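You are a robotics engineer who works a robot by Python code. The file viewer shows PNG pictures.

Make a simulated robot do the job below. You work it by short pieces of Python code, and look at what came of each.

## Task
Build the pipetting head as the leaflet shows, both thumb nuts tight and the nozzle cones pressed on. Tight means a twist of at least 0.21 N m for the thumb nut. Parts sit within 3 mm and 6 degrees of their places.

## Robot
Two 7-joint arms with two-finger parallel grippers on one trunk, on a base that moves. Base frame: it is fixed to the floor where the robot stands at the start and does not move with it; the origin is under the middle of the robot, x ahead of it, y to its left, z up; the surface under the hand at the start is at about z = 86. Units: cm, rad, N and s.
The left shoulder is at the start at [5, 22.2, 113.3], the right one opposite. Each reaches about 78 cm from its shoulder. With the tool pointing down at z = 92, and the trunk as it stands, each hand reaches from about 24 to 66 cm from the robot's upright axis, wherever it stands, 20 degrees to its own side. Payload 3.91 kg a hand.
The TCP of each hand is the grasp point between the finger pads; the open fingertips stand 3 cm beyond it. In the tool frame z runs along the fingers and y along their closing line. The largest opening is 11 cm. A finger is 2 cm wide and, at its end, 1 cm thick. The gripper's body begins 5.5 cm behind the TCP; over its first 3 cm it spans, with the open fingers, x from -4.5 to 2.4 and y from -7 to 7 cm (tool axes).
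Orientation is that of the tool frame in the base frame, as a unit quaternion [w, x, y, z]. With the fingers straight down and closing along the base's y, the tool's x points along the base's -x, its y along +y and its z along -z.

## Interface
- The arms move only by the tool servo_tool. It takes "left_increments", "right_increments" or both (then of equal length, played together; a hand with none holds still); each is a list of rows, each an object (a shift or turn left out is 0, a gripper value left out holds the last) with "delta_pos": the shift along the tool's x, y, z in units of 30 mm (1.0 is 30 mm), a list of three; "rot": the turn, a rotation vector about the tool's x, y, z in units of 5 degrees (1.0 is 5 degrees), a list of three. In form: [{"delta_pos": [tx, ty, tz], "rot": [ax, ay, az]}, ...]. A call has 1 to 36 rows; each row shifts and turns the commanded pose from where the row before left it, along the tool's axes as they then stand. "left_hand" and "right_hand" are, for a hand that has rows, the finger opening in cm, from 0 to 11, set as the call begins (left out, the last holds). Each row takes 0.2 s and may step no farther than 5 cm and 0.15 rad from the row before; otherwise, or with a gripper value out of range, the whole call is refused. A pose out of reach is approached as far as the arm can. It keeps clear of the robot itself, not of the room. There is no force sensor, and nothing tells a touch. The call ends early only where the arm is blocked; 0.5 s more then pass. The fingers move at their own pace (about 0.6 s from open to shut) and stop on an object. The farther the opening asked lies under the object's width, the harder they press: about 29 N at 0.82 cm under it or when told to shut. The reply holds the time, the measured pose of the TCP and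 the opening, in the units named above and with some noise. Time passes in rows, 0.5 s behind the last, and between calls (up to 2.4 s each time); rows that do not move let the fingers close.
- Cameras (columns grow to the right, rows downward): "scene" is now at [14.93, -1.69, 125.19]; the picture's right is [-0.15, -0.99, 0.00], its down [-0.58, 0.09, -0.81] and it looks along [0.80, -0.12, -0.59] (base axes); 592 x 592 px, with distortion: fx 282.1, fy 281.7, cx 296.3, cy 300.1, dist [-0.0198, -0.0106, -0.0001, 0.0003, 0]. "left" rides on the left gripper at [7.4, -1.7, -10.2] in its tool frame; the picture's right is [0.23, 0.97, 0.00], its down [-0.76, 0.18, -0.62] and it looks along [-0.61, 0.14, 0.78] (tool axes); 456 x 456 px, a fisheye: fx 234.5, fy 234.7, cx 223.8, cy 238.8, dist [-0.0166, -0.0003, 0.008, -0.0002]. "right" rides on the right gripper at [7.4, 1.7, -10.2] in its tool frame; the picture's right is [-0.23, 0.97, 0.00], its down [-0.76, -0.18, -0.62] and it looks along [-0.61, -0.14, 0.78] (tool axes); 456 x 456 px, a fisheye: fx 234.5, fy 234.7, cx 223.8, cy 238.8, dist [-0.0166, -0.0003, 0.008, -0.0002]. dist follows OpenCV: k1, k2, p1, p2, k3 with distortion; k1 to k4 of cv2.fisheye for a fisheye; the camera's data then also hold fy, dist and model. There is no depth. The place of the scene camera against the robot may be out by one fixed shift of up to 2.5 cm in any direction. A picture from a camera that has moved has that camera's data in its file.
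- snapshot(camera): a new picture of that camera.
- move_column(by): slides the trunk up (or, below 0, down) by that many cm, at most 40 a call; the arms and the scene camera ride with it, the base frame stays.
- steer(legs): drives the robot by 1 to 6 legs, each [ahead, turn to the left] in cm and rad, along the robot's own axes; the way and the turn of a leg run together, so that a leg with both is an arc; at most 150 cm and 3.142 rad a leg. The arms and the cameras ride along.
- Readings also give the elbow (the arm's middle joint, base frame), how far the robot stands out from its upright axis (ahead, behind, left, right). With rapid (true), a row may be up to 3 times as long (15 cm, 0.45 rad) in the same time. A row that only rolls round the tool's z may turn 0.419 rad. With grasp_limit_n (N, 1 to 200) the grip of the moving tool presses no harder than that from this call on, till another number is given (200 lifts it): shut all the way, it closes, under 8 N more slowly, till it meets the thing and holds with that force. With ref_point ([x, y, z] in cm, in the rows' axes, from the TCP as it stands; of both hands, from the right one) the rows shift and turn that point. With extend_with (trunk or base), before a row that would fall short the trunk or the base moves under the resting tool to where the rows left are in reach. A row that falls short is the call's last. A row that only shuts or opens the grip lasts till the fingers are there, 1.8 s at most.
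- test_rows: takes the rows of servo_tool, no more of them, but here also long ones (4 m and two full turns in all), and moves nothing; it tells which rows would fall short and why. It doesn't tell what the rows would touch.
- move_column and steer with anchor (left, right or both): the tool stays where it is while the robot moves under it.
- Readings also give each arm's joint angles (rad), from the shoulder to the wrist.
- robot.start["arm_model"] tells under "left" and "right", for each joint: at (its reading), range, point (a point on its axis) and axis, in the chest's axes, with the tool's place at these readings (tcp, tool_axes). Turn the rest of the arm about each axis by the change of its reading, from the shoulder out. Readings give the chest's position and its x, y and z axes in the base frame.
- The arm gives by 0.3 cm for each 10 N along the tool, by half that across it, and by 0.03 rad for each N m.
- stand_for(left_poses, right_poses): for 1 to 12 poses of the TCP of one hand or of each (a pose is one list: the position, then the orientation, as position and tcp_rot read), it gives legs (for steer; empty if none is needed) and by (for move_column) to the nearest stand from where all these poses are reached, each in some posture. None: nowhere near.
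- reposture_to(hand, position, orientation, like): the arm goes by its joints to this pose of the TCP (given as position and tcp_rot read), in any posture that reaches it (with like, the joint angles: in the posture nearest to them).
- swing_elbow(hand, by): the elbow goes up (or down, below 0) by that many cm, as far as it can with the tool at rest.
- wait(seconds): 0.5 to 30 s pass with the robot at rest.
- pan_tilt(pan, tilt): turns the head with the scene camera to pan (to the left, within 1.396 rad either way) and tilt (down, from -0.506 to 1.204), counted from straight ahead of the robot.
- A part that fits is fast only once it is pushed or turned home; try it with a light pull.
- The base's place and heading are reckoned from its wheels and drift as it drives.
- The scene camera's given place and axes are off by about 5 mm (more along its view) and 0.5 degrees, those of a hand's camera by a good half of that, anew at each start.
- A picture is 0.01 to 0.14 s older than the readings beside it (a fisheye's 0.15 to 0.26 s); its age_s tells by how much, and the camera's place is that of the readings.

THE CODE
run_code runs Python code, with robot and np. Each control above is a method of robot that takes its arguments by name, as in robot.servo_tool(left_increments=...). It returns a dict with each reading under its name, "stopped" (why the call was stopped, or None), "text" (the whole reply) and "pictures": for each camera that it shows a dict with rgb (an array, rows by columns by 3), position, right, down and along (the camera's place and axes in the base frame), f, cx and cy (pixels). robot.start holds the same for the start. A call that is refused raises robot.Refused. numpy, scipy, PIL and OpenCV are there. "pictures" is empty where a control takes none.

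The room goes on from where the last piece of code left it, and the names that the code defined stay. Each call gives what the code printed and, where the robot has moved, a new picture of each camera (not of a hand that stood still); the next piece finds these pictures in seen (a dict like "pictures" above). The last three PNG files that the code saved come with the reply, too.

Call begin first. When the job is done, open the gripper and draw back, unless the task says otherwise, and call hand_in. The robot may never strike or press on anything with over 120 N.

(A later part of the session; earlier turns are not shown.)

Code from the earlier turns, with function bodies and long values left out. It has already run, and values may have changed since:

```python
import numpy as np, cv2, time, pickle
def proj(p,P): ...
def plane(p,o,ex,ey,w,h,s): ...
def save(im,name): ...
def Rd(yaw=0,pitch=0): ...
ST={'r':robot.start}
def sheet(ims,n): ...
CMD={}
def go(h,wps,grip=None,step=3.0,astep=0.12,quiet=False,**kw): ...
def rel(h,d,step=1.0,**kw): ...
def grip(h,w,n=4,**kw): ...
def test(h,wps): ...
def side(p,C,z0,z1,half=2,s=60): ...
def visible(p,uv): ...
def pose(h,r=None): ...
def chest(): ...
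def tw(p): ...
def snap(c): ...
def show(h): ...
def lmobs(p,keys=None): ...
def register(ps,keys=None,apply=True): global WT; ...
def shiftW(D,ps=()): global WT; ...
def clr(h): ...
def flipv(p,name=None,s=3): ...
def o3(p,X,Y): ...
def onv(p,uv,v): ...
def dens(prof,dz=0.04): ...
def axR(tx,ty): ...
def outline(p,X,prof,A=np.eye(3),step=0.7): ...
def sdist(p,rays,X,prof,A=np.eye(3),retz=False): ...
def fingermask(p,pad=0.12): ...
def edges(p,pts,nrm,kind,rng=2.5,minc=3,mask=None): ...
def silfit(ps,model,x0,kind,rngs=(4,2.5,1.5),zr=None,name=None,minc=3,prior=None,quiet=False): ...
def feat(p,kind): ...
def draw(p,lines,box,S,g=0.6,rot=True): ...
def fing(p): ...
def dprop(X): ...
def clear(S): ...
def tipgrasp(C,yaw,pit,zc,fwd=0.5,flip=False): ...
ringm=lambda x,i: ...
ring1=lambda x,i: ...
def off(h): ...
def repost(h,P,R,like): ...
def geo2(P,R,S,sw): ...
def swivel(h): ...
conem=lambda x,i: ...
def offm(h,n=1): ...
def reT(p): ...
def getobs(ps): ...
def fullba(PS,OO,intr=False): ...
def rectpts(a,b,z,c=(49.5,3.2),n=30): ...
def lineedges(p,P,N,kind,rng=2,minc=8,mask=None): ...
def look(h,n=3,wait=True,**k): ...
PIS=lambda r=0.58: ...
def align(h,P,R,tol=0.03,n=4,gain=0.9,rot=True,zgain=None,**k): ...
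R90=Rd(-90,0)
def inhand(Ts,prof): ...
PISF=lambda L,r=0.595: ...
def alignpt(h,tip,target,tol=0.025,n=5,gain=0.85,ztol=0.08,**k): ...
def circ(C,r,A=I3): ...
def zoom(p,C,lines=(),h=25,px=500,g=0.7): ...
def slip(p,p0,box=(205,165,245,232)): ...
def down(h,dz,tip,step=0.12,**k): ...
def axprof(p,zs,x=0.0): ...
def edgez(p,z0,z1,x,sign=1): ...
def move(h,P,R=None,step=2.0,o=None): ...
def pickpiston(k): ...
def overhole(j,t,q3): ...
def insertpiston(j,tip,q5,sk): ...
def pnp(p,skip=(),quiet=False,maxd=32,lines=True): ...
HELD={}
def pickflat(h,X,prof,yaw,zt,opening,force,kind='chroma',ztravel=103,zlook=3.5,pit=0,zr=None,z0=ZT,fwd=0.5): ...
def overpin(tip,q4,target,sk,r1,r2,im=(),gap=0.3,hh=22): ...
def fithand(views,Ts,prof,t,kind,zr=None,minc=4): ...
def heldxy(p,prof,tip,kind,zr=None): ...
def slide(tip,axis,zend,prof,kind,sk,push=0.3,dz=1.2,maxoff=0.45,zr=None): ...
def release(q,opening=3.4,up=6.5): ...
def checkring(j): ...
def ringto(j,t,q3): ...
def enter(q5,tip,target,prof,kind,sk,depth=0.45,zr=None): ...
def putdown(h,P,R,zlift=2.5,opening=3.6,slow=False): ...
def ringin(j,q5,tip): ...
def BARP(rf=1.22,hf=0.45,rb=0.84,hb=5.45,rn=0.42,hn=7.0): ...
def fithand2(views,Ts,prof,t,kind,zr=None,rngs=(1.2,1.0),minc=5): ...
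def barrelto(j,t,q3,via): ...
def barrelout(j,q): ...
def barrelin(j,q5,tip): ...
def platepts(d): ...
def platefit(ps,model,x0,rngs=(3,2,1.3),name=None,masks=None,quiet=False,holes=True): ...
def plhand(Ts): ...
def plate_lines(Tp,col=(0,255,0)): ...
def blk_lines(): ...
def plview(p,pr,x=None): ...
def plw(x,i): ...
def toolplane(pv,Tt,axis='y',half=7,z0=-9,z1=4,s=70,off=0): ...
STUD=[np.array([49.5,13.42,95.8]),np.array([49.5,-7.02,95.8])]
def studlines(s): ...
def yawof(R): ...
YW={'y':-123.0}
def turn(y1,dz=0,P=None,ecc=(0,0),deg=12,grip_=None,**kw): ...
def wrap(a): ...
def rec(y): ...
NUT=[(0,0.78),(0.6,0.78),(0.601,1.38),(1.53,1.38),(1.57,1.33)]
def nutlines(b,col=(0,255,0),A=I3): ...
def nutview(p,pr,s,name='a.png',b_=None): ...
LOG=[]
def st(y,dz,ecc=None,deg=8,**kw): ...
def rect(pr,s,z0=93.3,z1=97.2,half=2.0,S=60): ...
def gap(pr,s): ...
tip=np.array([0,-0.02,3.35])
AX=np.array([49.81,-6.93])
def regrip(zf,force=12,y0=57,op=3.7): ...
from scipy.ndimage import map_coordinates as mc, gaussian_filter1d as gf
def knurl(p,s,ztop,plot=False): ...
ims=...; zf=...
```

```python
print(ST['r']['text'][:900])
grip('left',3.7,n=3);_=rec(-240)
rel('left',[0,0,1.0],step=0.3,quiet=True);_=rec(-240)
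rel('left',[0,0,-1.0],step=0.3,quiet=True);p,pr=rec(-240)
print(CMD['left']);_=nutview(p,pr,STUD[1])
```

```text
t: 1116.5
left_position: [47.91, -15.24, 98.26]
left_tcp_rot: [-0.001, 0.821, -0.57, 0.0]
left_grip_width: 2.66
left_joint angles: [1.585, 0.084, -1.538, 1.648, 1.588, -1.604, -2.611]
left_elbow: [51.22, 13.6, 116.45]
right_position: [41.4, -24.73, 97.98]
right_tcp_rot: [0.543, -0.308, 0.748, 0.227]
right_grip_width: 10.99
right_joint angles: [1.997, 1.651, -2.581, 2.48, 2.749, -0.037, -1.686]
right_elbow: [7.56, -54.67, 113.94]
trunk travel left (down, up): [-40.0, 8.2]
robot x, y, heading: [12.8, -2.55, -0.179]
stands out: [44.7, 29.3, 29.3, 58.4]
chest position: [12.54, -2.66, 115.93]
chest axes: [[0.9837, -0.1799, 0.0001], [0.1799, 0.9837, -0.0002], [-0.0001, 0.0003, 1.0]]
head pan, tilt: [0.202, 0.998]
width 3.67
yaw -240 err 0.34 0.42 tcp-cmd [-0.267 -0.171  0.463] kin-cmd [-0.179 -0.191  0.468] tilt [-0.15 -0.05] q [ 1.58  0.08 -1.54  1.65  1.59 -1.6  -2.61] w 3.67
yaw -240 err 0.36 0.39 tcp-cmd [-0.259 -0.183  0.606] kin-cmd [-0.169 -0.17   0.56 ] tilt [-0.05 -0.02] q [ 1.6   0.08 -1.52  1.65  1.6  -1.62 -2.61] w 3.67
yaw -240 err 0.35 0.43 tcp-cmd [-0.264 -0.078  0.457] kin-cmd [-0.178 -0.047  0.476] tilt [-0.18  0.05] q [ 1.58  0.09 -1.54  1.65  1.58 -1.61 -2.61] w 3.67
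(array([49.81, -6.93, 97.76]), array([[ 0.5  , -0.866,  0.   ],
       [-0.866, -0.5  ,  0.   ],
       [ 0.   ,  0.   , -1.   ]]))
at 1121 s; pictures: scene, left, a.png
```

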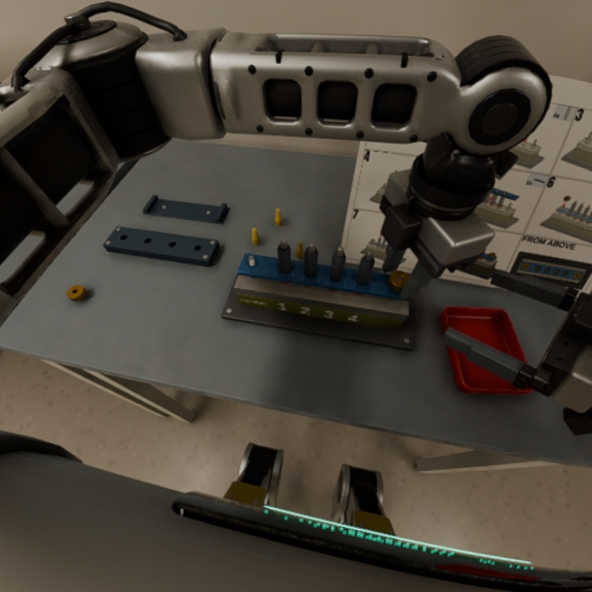

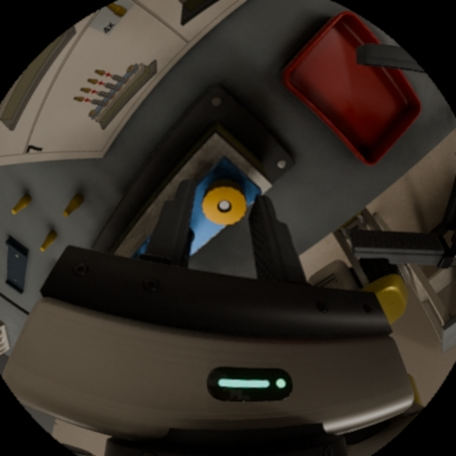

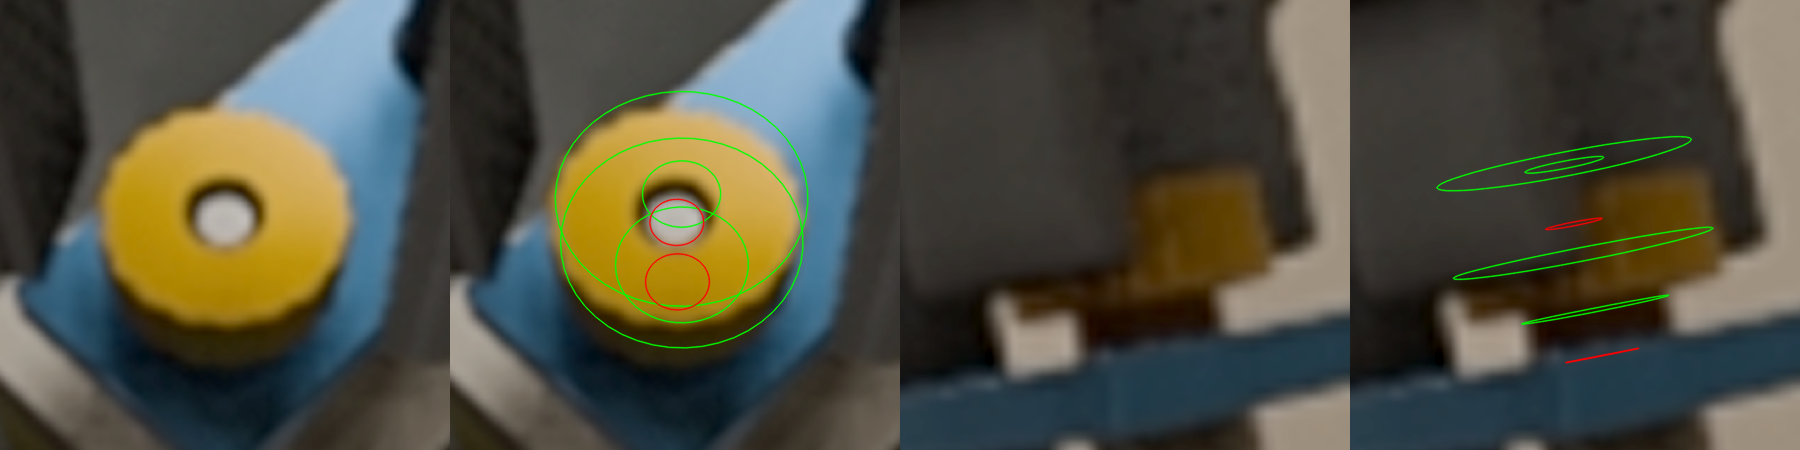

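```python
CMD['left']=(CMD['left'][0]+[0,0,0.43],Rd(-239.5,0));YW['y']=-239.5
def phase(p,s,ztop=96.0):
    c,res,V=knurl(p,s,ztop);F=np.fft.rfft(res)[18]/180
    return round((-np.degrees(np.angle(F))/18)%20,1),round(abs(F),4)
def probe(s,n,d=7,pr_=False):
    out=[]
    for i in range(n+1):
        if i:turn(YW['y']-d,deg=2.5)
        p=look('left',quiet=True);ph=phase(p,s)
        print('  yaw',round(YW['y'],1),'lag',round(wrap(yawof(p['T'])-YW['y']),2),round(wrap(yawof(p['T0'])-YW['y']),2),'knurl',ph,'w',p['w'],'off',(p['T'][:3,3]-CMD['left'][0]).round(2));out.append(p)
    return out
regrip(94.44,force=12,y0=-150)
PS=probe(STUD[1],5)
save(sheet([zoom(p,np.r_[STUD[1][:2],96],h=30,px=500) for p in PS],3),'a.png')
```

```text
width 3.67
width 2.69
  yaw -150 lag -0.35 -0.28 knurl (np.float64(16.0), np.float64(0.0083)) w 2.69 off [-0.3  -0.08  0.04]
  yaw -157 lag -0.24 -0.14 knurl (np.float64(12.7), np.float64(0.0041)) w 2.69 off [-0.27 -0.06  0.  ]
  yaw -164 lag -0.16 -0.11 knurl (np.float64(9.8), np.float64(0.0057)) w 2.71 off [-0.23 -0.06  0.02]
  yaw -171 lag -0.03 0.07 knurl (np.float64(9.8), np.float64(0.0037)) w 2.75 off [-0.24 -0.06  0.04]
  yaw -178 lag -0.19 -0.1 knurl (np.float64(1.6), np.float64(0.0017)) w 2.71 off [-0.36 -0.09 -0.01]
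  yaw -185 lag -0.3 -0.24 knurl (np.float64(15.2), np.float64(0.0062)) w 2.63 off [-0.24 -0.06  0.12]
at 1133 s; pictures: scene, left, a.png
```

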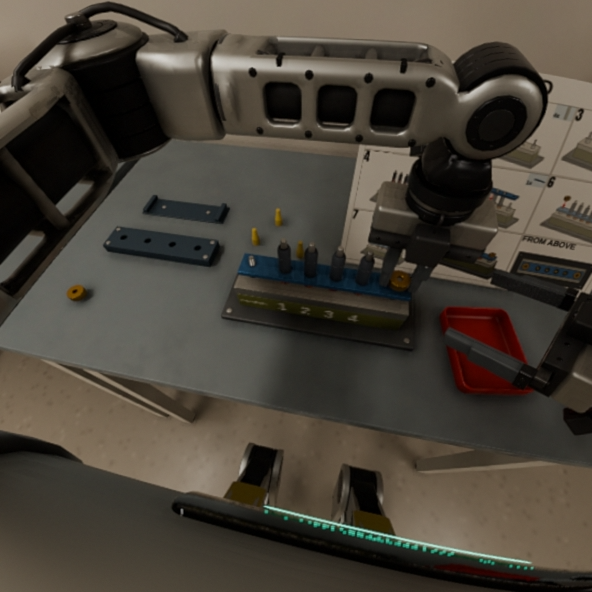

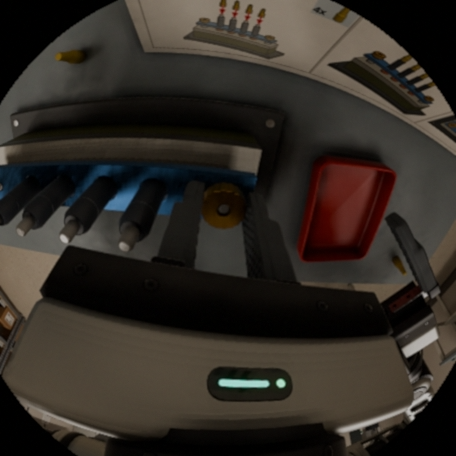

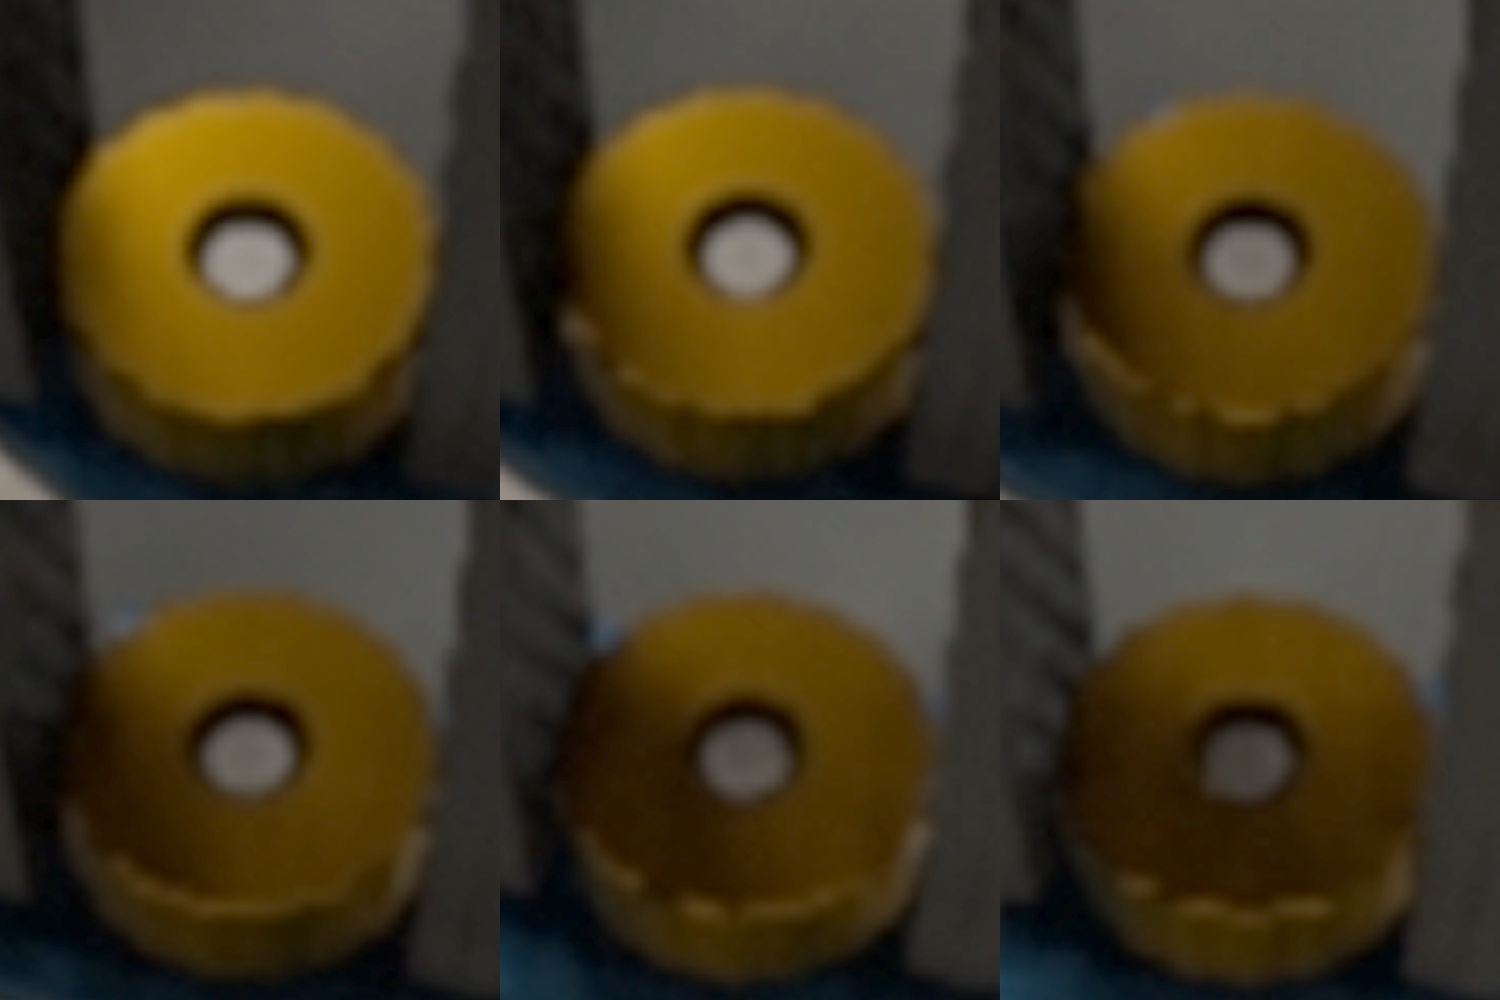

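```python
regrip(94.44,force=12,y0=-100)
PS=probe(STUD[1],6,d=7)
save(sheet([zoom(p,np.r_[STUD[1][:2],96],h=30,px=450) for p in PS],4),'a.png')
```

```text
width 3.64
width 2.72
  yaw -100 lag -0.03 -0.04 knurl (np.float64(9.4), np.float64(0.0106)) w 2.72 off [-0.32 -0.06  0.1 ]
  yaw -107 lag -0.03 -0.07 knurl (np.float64(8.8), np.float64(0.0081)) w 2.72 off [-0.32 -0.11  0.1 ]
  yaw -114 lag 0.04 0.03 knurl (np.float64(8.9), np.float64(0.009)) w 2.76 off [-0.33 -0.12  0.09]
  yaw -121 lag -0.08 -0.05 knurl (np.float64(9.3), np.float64(0.0069)) w 2.7 off [-0.34 -0.14  0.07]
  yaw -128 lag -0.13 -0.15 knurl (np.float64(7.6), np.float64(0.0087)) w 2.65 off [-0.35 -0.1   0.04]
  yaw -135 lag -0.07 -0.04 knurl (np.float64(8.1), np.float64(0.0107)) w 2.7 off [-0.3  -0.08  0.11]
  yaw -142 lag 0.08 0.19 knurl (np.float64(7.8), np.float64(0.0082)) w 2.73 off [-0.3  -0.09  0.02]
at 1147 s; pictures: scene, left, a.png
```

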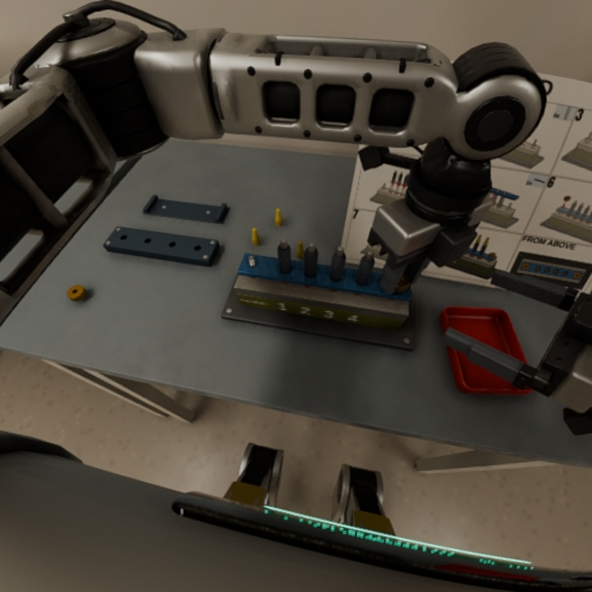

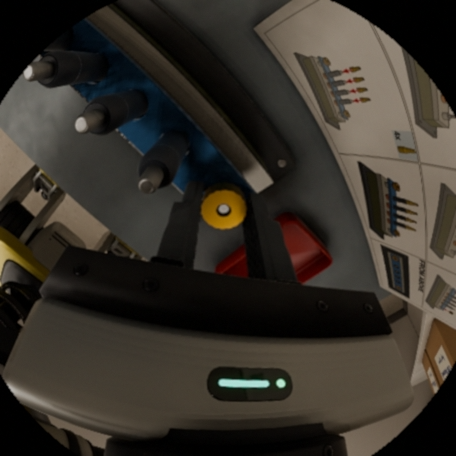

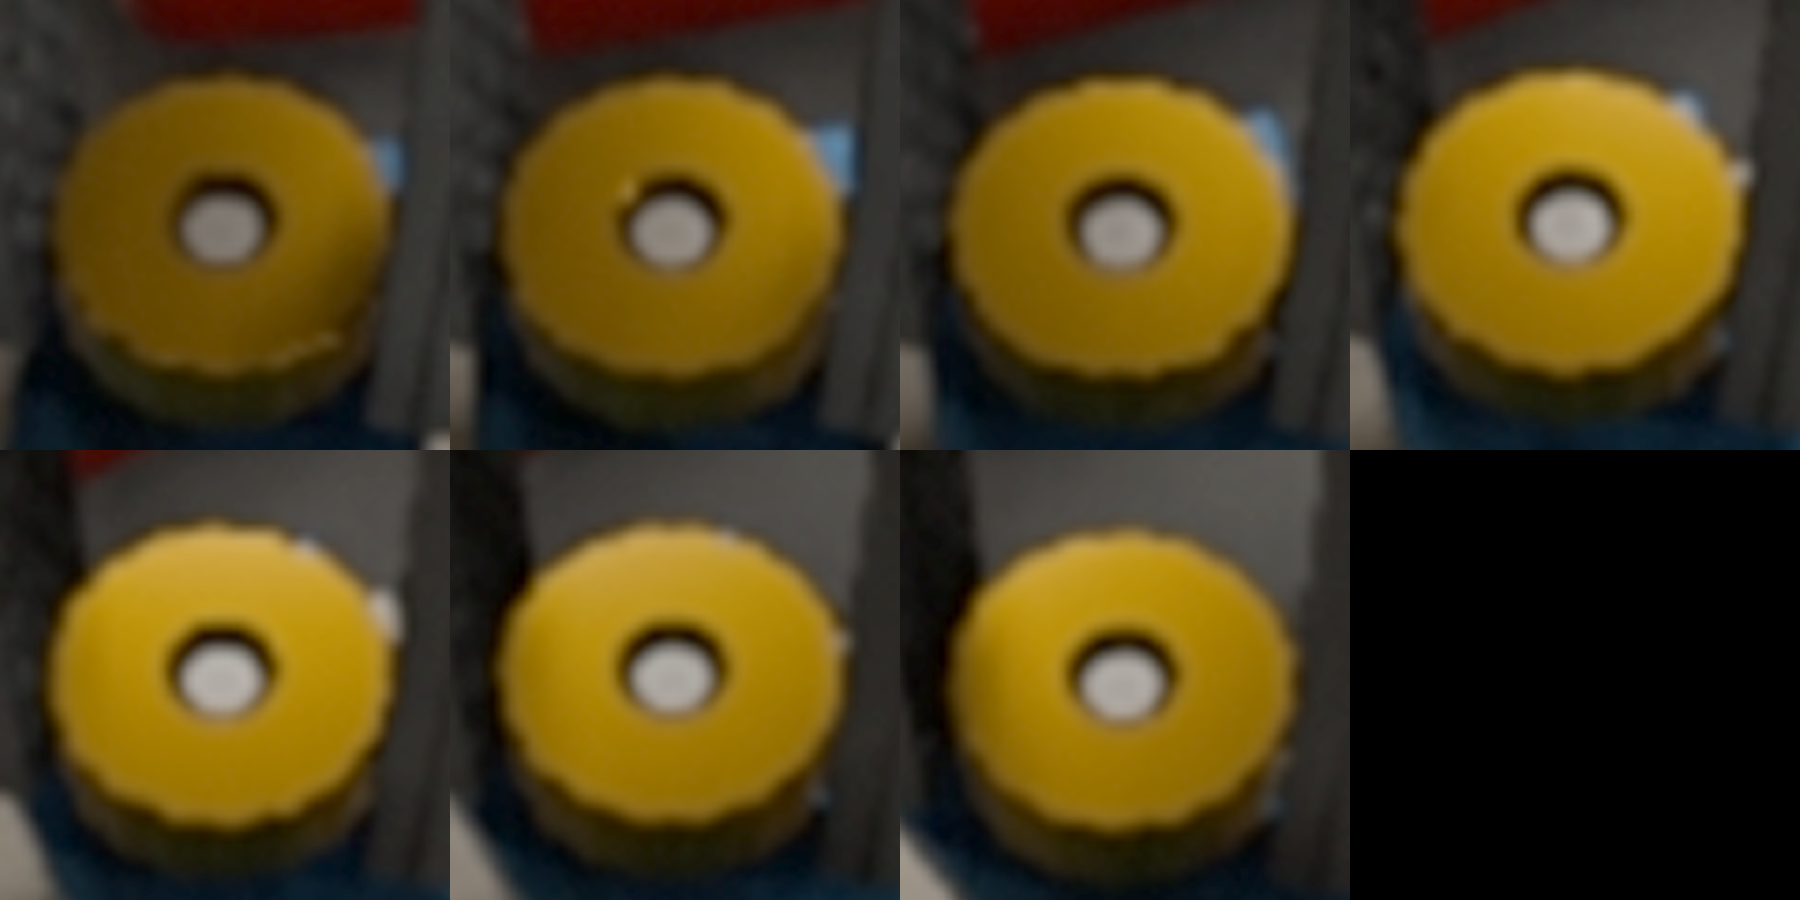

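```python
regrip(94.44,force=20,y0=-100)
PS=probe(STUD[1],6,d=7)
grip('left',3.7,n=3);_=probe(STUD[1],2,d=3)
```

```text
width 3.75
width 2.64
  yaw -100 lag 0.03 0.02 knurl (np.float64(8.4), np.float64(0.0117)) w 2.64 off [-0.33 -0.08  0.07]
  yaw -107 lag -0.17 -0.25 knurl (np.float64(1.3), np.float64(0.0113)) w 2.64 off [-0.33 -0.07  0.05]
  yaw -114 lag -0.02 -0.02 knurl (np.float64(14.7), np.float64(0.0094)) w 2.64 off [-0.32 -0.08  0.06]
  yaw -121 lag 0.21 0.25 knurl (np.float64(7.7), np.float64(0.0096)) w 2.64 off [-0.32 -0.09  0.05]
  yaw -128 lag 0.32 0.28 knurl (np.float64(0.8), np.float64(0.0109)) w 2.64 off [-0.33 -0.1   0.03]
  yaw -135 lag 0.24 0.26 knurl (np.float64(13.8), np.float64(0.0099)) w 2.64 off [-0.3  -0.09  0.06]
  yaw -142 lag -0.07 -0.05 knurl (np.float64(12.5), np.float64(0.0086)) w 2.71 off [-0.35 -0.15  0.03]
width 3.71
  yaw -142 lag -0.14 -0.05 knurl (np.float64(10.8), np.float64(0.0101)) w 3.71 off [-0.29 -0.22  0.04]
  yaw -145 lag 0.04 0.1 knurl (np.float64(12.1), np.float64(0.0083)) w 3.71 off [-0.39 -0.23  0.03]
  yaw -148 lag -0.28 -0.17 knurl (np.float64(11.4), np.float64(0.0094)) w 3.71 off [-0.35 -0.16  0.06]
at 1164 s; pictures: scene, left
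```

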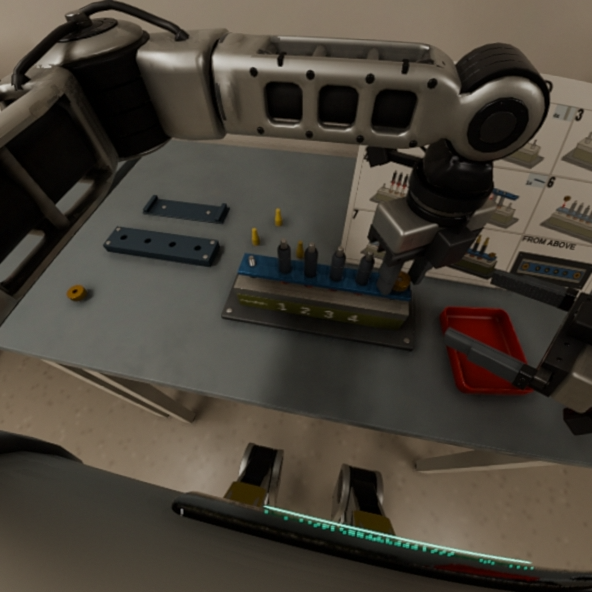

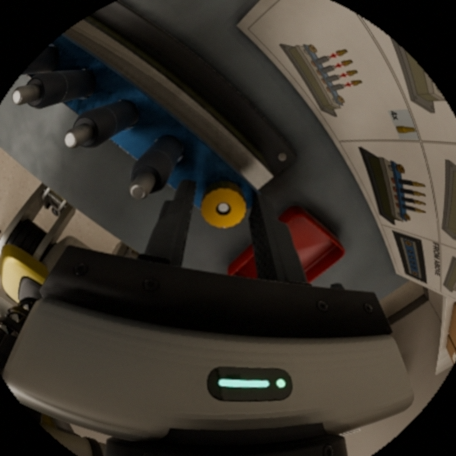

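```python
turn(-100,deg=15)
print('unloaded');_=probe(STUD[1],6,d=5)
regrip(94.44,force=26,y0=-100)
print('loaded');PS=probe(STUD[1],10,d=5)
grip('left',3.7,n=3);_=probe(STUD[1],2,d=3)
```

```text
unloaded
  yaw -100 lag -0.2 -0.27 knurl (np.float64(11.4), np.float64(0.0093)) w 3.71 off [-0.32 -0.05  0.15]
  yaw -105 lag -0.08 -0.06 knurl (np.float64(11.8), np.float64(0.0085)) w 3.71 off [-0.3  -0.06  0.18]
  yaw -110 lag 0.12 0.13 knurl (np.float64(11.7), np.float64(0.0083)) w 3.71 off [-0.3  -0.07  0.09]
  yaw -115 lag 0.05 0.14 knurl (np.float64(10.9), np.float64(0.0068)) w 3.71 off [-0.38 -0.14  0.06]
  yaw -120 lag -0.03 0.04 knurl (np.float64(11.8), np.float64(0.0085)) w 3.71 off [-0.36 -0.14  0.05]
  yaw -125 lag -0.13 -0.07 knurl (np.float64(11.2), np.float64(0.0084)) w 3.71 off [-0.32 -0.11  0.09]
  yaw -130 lag -0.02 0.05 knurl (np.float64(11.3), np.float64(0.0083)) w 3.71 off [-0.27 -0.13 -0.  ]
width 3.71
width 2.66
loaded
  yaw -100 lag -0.1 -0.12 knurl (np.float64(11.9), np.float64(0.0092)) w 2.66 off [-0.32 -0.09  0.06]
  yaw -105 lag 0.22 0.15 knurl (np.float64(11.4), np.float64(0.0073)) w 2.63 off [-0.32 -0.08  0.04]
  yaw -110 lag 0.27 0.25 knurl (np.float64(6.6), np.float64(0.0075)) w 2.63 off [-0.32 -0.11  0.04]
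  yaw -115 lag 0.3 0.24 knurl (np.float64(2.3), np.float64(0.008)) w 2.65 off [-0.32 -0.09  0.05]
  yaw -120 lag 0.32 0.28 knurl (np.float64(18.5), np.float64(0.008)) w 2.65 off [-0.32 -0.14  0.03]
  yaw -125 lag 0.28 0.28 knurl (np.float64(15.7), np.float64(0.0087)) w 2.69 off [-0.34 -0.15  0.03]
  yaw -130 lag 0.21 0.14 knurl (np.float64(14.8), np.float64(0.0087)) w 2.67 off [-0.41 -0.19 -0.03]
  yaw -135 lag 0.19 0.28 knurl (np.float64(13.8), np.float64(0.0083)) w 2.68 off [-0.32 -0.13  0.07]
  yaw -140 lag 0.09 0.13 knurl (np.float64(13.2), np.float64(0.0105)) w 2.68 off [-0.3  -0.09  0.04]
  yaw -145 lag -0.11 -0.05 knurl (np.float64(14.1), np.float64(0.01)) w 2.66 off [-0.32 -0.1   0.01]
  yaw -150 lag 0.04 0.1 knurl (np.float64(13.6), np.float64(0.0077)) w 2.62 off [-0.37 -0.13  0.01]
width 3.75
  yaw -150 lag 0.05 0.1 knurl (np.float64(13.7), np.float64(0.0096)) w 3.75 off [-0.37 -0.13  0.11]
  yaw -153 lag -0.32 -0.26 knurl (np.float64(13.5), np.float64(0.0104)) w 3.75 off [-0.37 -0.12  0.12]
  yaw -156 lag 0.01 0.06 knurl (np.float64(14.0), np.float64(0.0112)) w 3.75 off [-0.34 -0.13 -0.1 ]
at 1193 s; pictures: scene, left
```

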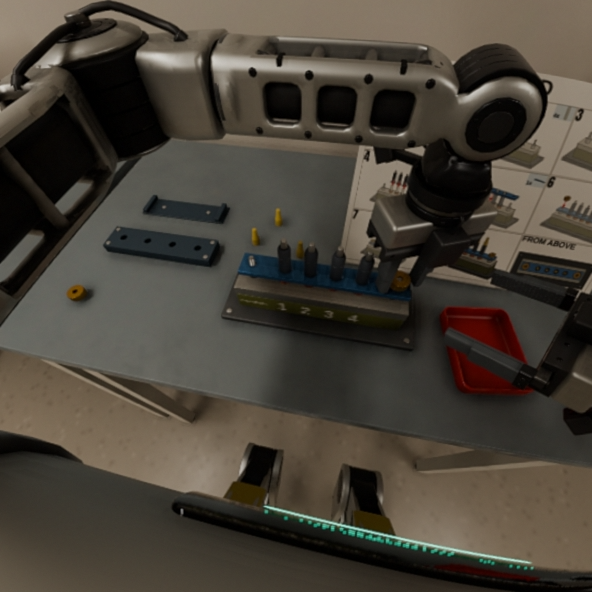

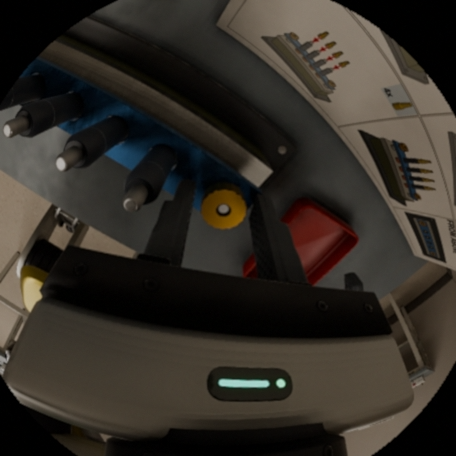

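```python
regrip(94.44,force=12,y0=-90)
p=look('left',quiet=True);z0=p['T'][2,3];c0=CMD['left'][0][2];print(z0-c0)
for i in range(6):
    rel('left',[0,0,0.14],step=0.07,quiet=True);p=look('left',quiet=True)
    print('cmd up',round(CMD['left'][0][2]-c0,2),'tcp up',round(p['T'][2,3]-z0,3),'kin',round(p['T0'][2,3]-z0,3),'w',p['w'])
rel('left',[0,0,-0.3],step=0.1,quiet=True)
grip('left',3.7,n=3);p=look('left',quiet=True);print('open: off',(p['T'][:3,3]-CMD['left'][0]).round(3))
pr=look('right',quiet=True);_=nutview(p,pr,STUD[1],b_=np.r_[STUD[1][:2],94.42])
```

```text
width 3.75
width 2.67
0.02783454786350603
cmd up 0.14 tcp up -0.002 kin 0.108 w 2.67
cmd up 0.28 tcp up 0.018 kin 0.112 w 2.67
cmd up 0.42 tcp up 0.327 kin 0.337 w 2.68
cmd up 0.56 tcp up 0.33 kin 0.373 w 2.67
cmd up 0.7 tcp up 0.552 kin 0.539 w 2.66
cmd up 0.84 tcp up 0.563 kin 0.553 w 2.7
width 3.69
open: off [-0.212 -0.114  0.064]
at 1208 s; pictures: scene, left, a.png
```

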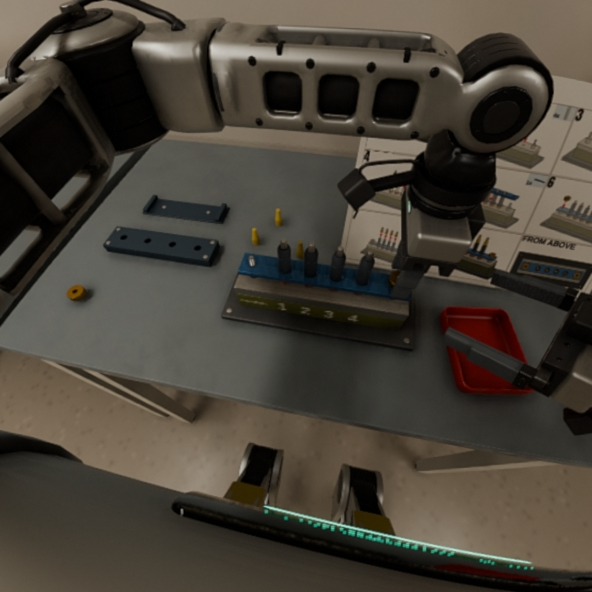

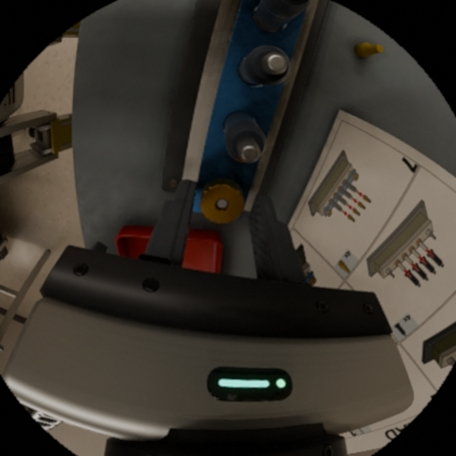

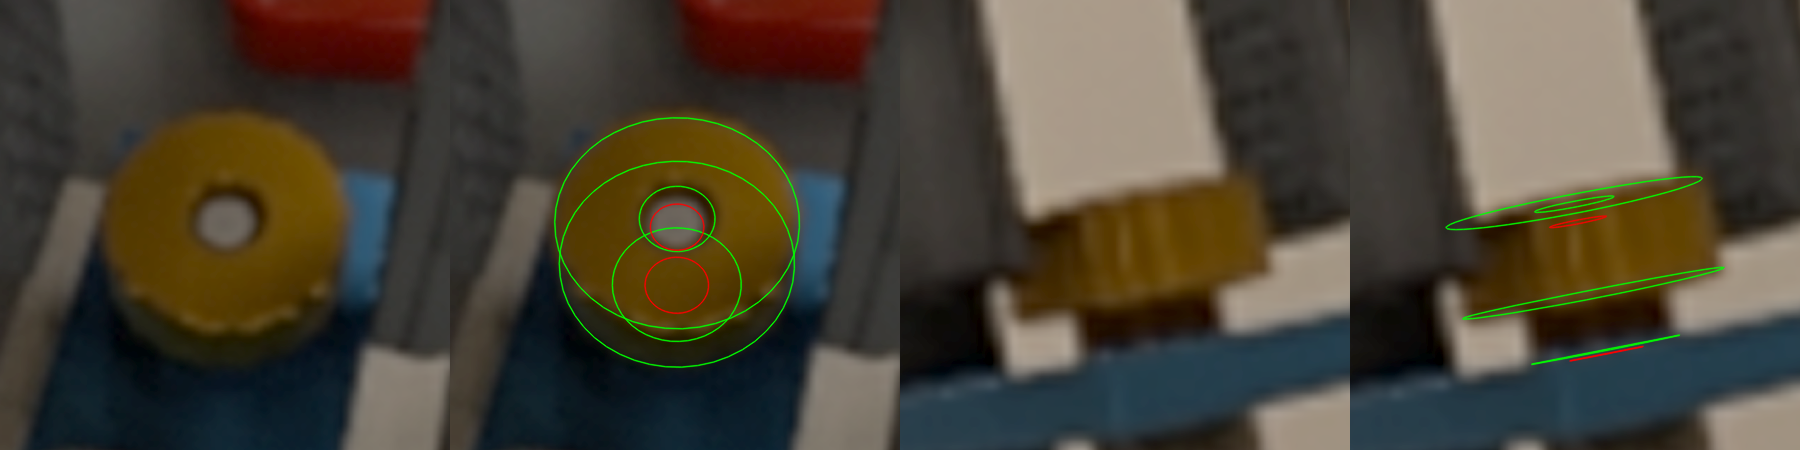

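```python
regrip(94.44,force=200,y0=-95)
PS=probe(STUD[1],7,d=7)
grip('left',3.7,n=3);_=probe(STUD[1],0)
rel('left',[0,0,7.5],step=1.0,quiet=True);turn(-90,deg=15);HELD['left']=None
p=look('left');pr=look('right')
save(np.hstack([side(pr,STUD[1],92.0,97.2,half=3,s=130)]),'a.png')
```

```text
width 3.69
width 2.62
  yaw -95 lag -0.15 -0.16 knurl (np.float64(14.9), np.float64(0.0066)) w 2.62 off [-0.32 -0.1   0.12]
  yaw -102 lag 0.39 0.41 knurl (np.float64(10.0), np.float64(0.0079)) w 2.67 off [-0.33 -0.17  0.13]
  yaw -109 lag 0.21 0.18 knurl (np.float64(8.2), np.float64(0.0067)) w 2.69 off [-0.32 -0.16  0.12]
  yaw -116 lag -0.03 -0.01 knurl (np.float64(9.4), np.float64(0.0089)) w 2.7 off [-0.32 -0.13  0.11]
  yaw -123 lag 0.21 0.26 knurl (np.float64(9.6), np.float64(0.0084)) w 2.66 off [-0.32 -0.12  0.1 ]
  yaw -130 lag 0.65 0.51 knurl (np.float64(8.3), np.float64(0.0088)) w 2.62 off [-0.38 -0.22  0.04]
  yaw -137 lag 0.18 0.17 knurl (np.float64(2.1), np.float64(0.0073)) w 2.64 off [-0.37 -0.16  0.16]
  yaw -144 lag 0.32 0.33 knurl (np.float64(18.1), np.float64(0.0079)) w 2.65 off [-0.31 -0.12  0.05]
width 3.67
  yaw -144 lag -0.23 -0.16 knurl (np.float64(18.6), np.float64(0.0092)) w 3.67 off [-0.31 -0.12  0.04]
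 pnp left ['s2'] 45 d [-0.103 -0.013 -0.026] sd [0.032 0.021 0.038] med 0.32 tcp [ 49.467  -7.01  105.379]
 pnp right [] 26 d [-0.035  0.004 -0.058] sd [0.025 0.063 0.078] med 0.83 tcp [ 44.951 -17.536  97.93 ]
at 1227 s; pictures: scene, left, a.png
```

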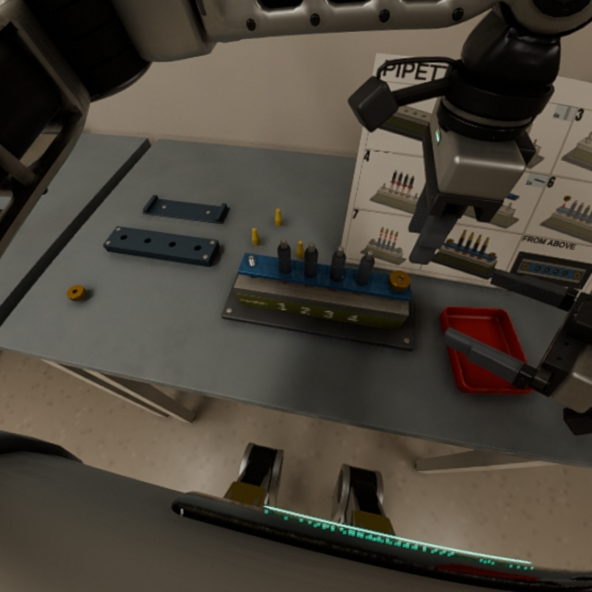

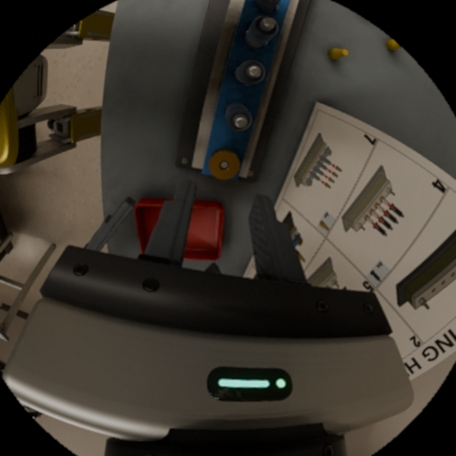

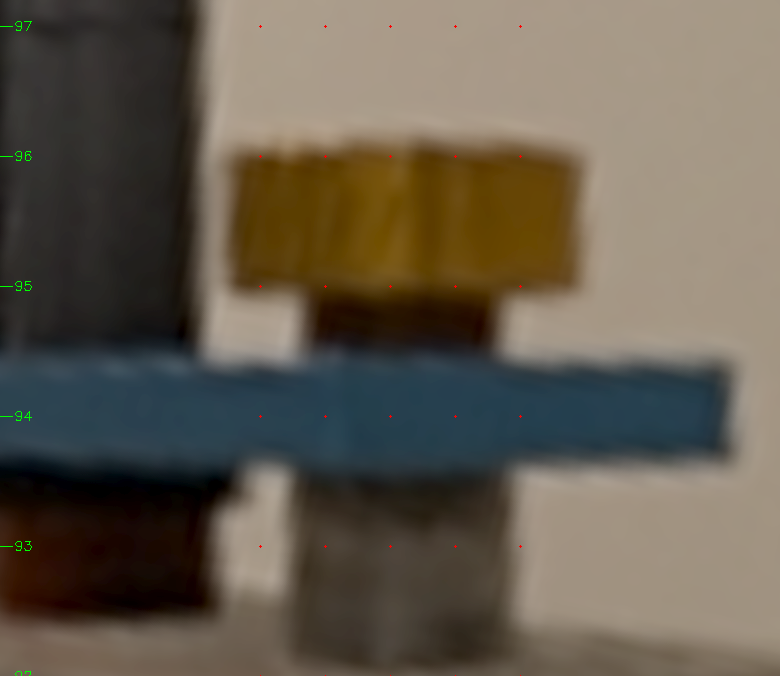

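```python
W=[([50,12,106],R90),([48,32,105],R90),([43.7,43.7,100],R90),([43.7,43.7,89.5],R90)]
r=test('left',W)
go('left',W[:3],step=2.5,grip=4.4,grasp_limit_n=18)
```

```text
every row is in reach
left [ 43.53  43.69 100.27] ypr [-90.1  -0.2  -0.1] w 4.36 q [1.609, 1.71, -1.482, 2.035, 1.627, -1.686, -1.243] elb [ 16.  51. 116.] zc 115.73
  est-cmd [-0.179 -0.113  0.263] [-0.228  0.055 -0.288]
at 1232 s; pictures: scene, left
```

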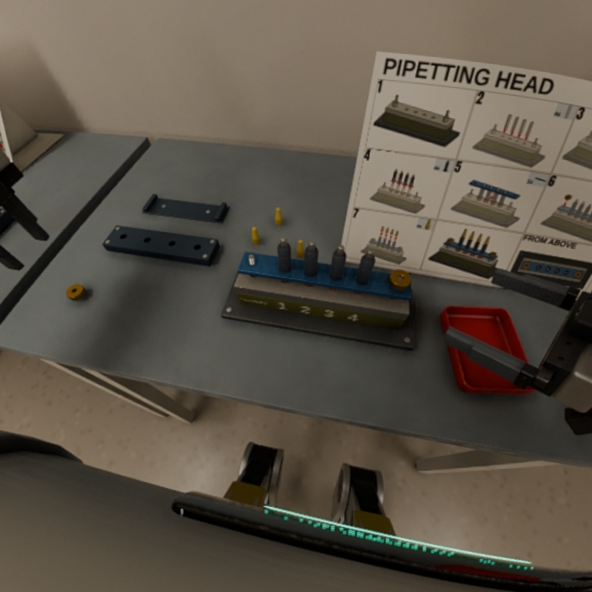

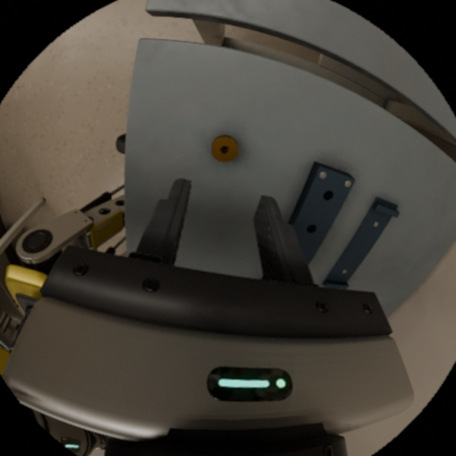

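```python
tN,q3,im=pickflat('left',[43.65,43.65],NUT,-90,0.42,4.4,18,kind='chroma',ztravel=100,zr=(1.2,1.7))
print(q3['w'])
tip=np.array([tN[0],-0.02,tN[2]+0.05]);HELD['left']=(tip,NUT)
W=[([44,43,101],R90),([48,28,103],R90),([49.8,13.5,103],R90),([49.8,13.5,100.6],R90)]
r=test('left',W)
go('left',W,step=2.0);YW['y']=-90
p=look('left');pr=look('right')
ims=nutview(p,pr,STUD[0],None)
save(sheet(ims+[cv2.resize(im,(450,450))],4),'a.png')
```

```text
pick e [ 0.188  0.213 -3.458] part [43.51  43.803]
  pick e [-0.101  0.014 -0.062] part [43.499 43.785]
  pick e [-0.1    0.006 -0.082] part [43.51  43.782]
  pick e [-0.001  0.041  0.042] part [43.534 43.784]
  foot in tool [0.049 0.005 3.378]
width 2.75
2.75
every row is in reach
left [ 49.49  13.24 100.99] ypr [-90.1  -0.2  -0.1] w 2.75 q [1.653, 0.775, -1.517, 2.084, 1.679, -1.637, -0.253] elb [ 40.  41. 118.] zc 115.84
  est-cmd [-0.253 -0.269  0.384] [-0.144  0.107 -0.124]
 pnp left ['s1', 's3', 'r1', 'r3'] 19 d [-0.061  0.07  -0.155] sd [0.018 0.017 0.034] med 0.30 tcp [ 49.52   13.277 100.794]
 pnp right [] 35 d [-0.034  0.002 -0.057] sd [0.025 0.062 0.078] med 0.58 tcp [ 44.911 -17.513  97.943]
at 1248 s; pictures: scene, left, a.png
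```

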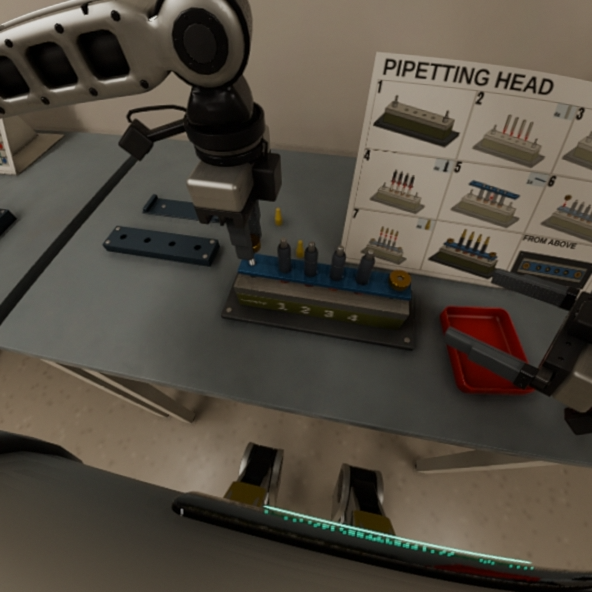

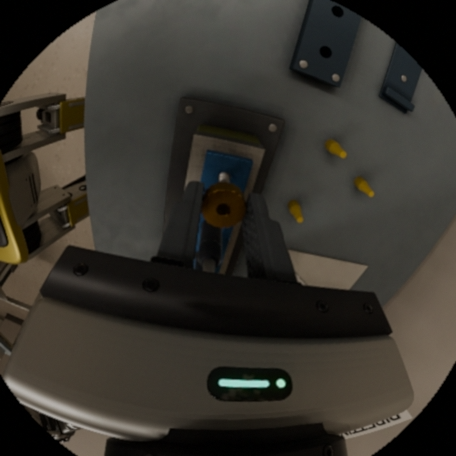

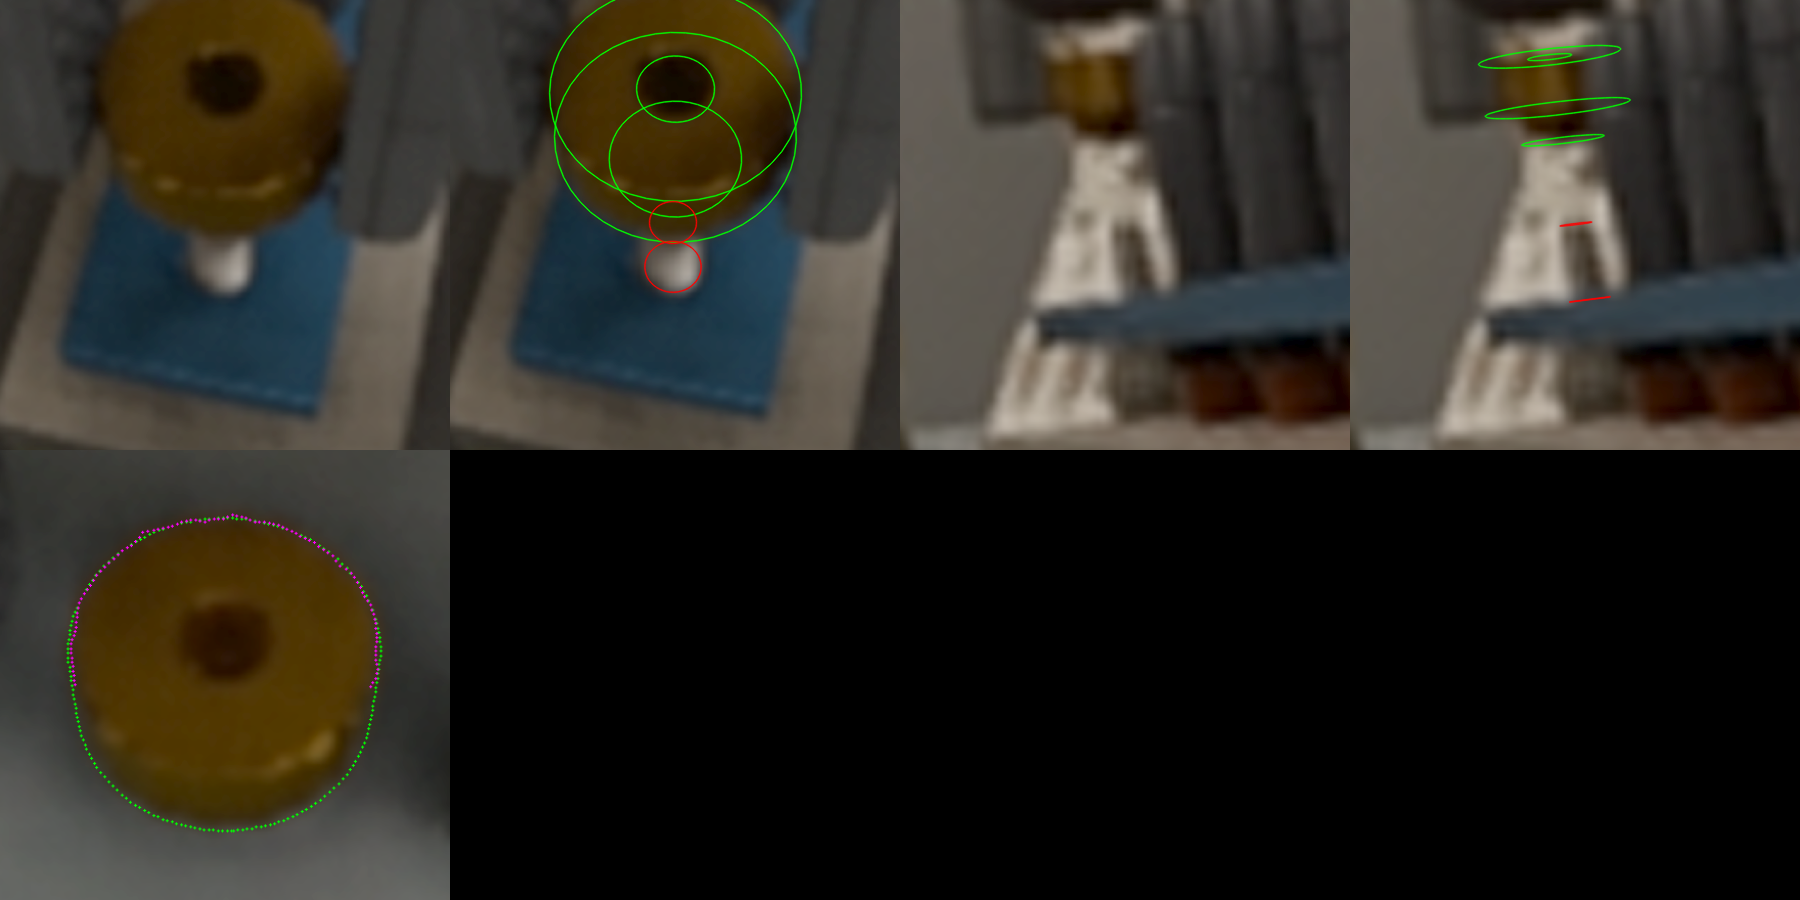

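```python
tip=np.array([-0.05,-0.02,3.43]);HELD['left']=(tip,NUT)
r=test('left',[(CMD['left'][0],Rd(y,0)) for y in (-135,-180,-222,-180,-135,-90,-45,0,40,75)])
ims=[]
for y in (-198,-108,-18,72):
    turn(y,deg=12);p,pr=rec(y);ims+=nutview(p,pr,STUD[0]+[0,0,0],None)
save(sheet(ims,4),'a.png')
```

```text
every row is in reach
yaw -198 err -0.16 -0.02 tcp-cmd [-0.305 -0.086  0.066] kin-cmd [-0.224 -0.17   0.111] tilt [ 0.03 -0.01] q [ 1.6   0.78 -1.46  2.09  1.65 -1.67 -2.13] w 2.75
yaw -108 err -0.08 -0.06 tcp-cmd [-0.27  -0.077  0.037] kin-cmd [-0.196 -0.177  0.12 ] tilt [ 0.17 -0.01] q [ 1.63  0.78 -1.5   2.09  1.66 -1.65 -0.56] w 2.75
yaw -18 err -0.21 -0.2 tcp-cmd [-0.24  -0.092  0.06 ] kin-cmd [-0.17  -0.174  0.121] tilt [ 0.19 -0.28] q [ 1.67  0.78 -1.54  2.09  1.68 -1.62  1.  ] w 2.75
yaw 72 err 0.05 0.07 tcp-cmd [-0.287 -0.021  0.058] kin-cmd [-0.242 -0.05   0.037] tilt [ 0.2  -0.23] q [ 1.71  0.78 -1.6   2.09  1.69 -1.58  2.57] w 2.75
at 1260 s; pictures: scene, left, a.png
```

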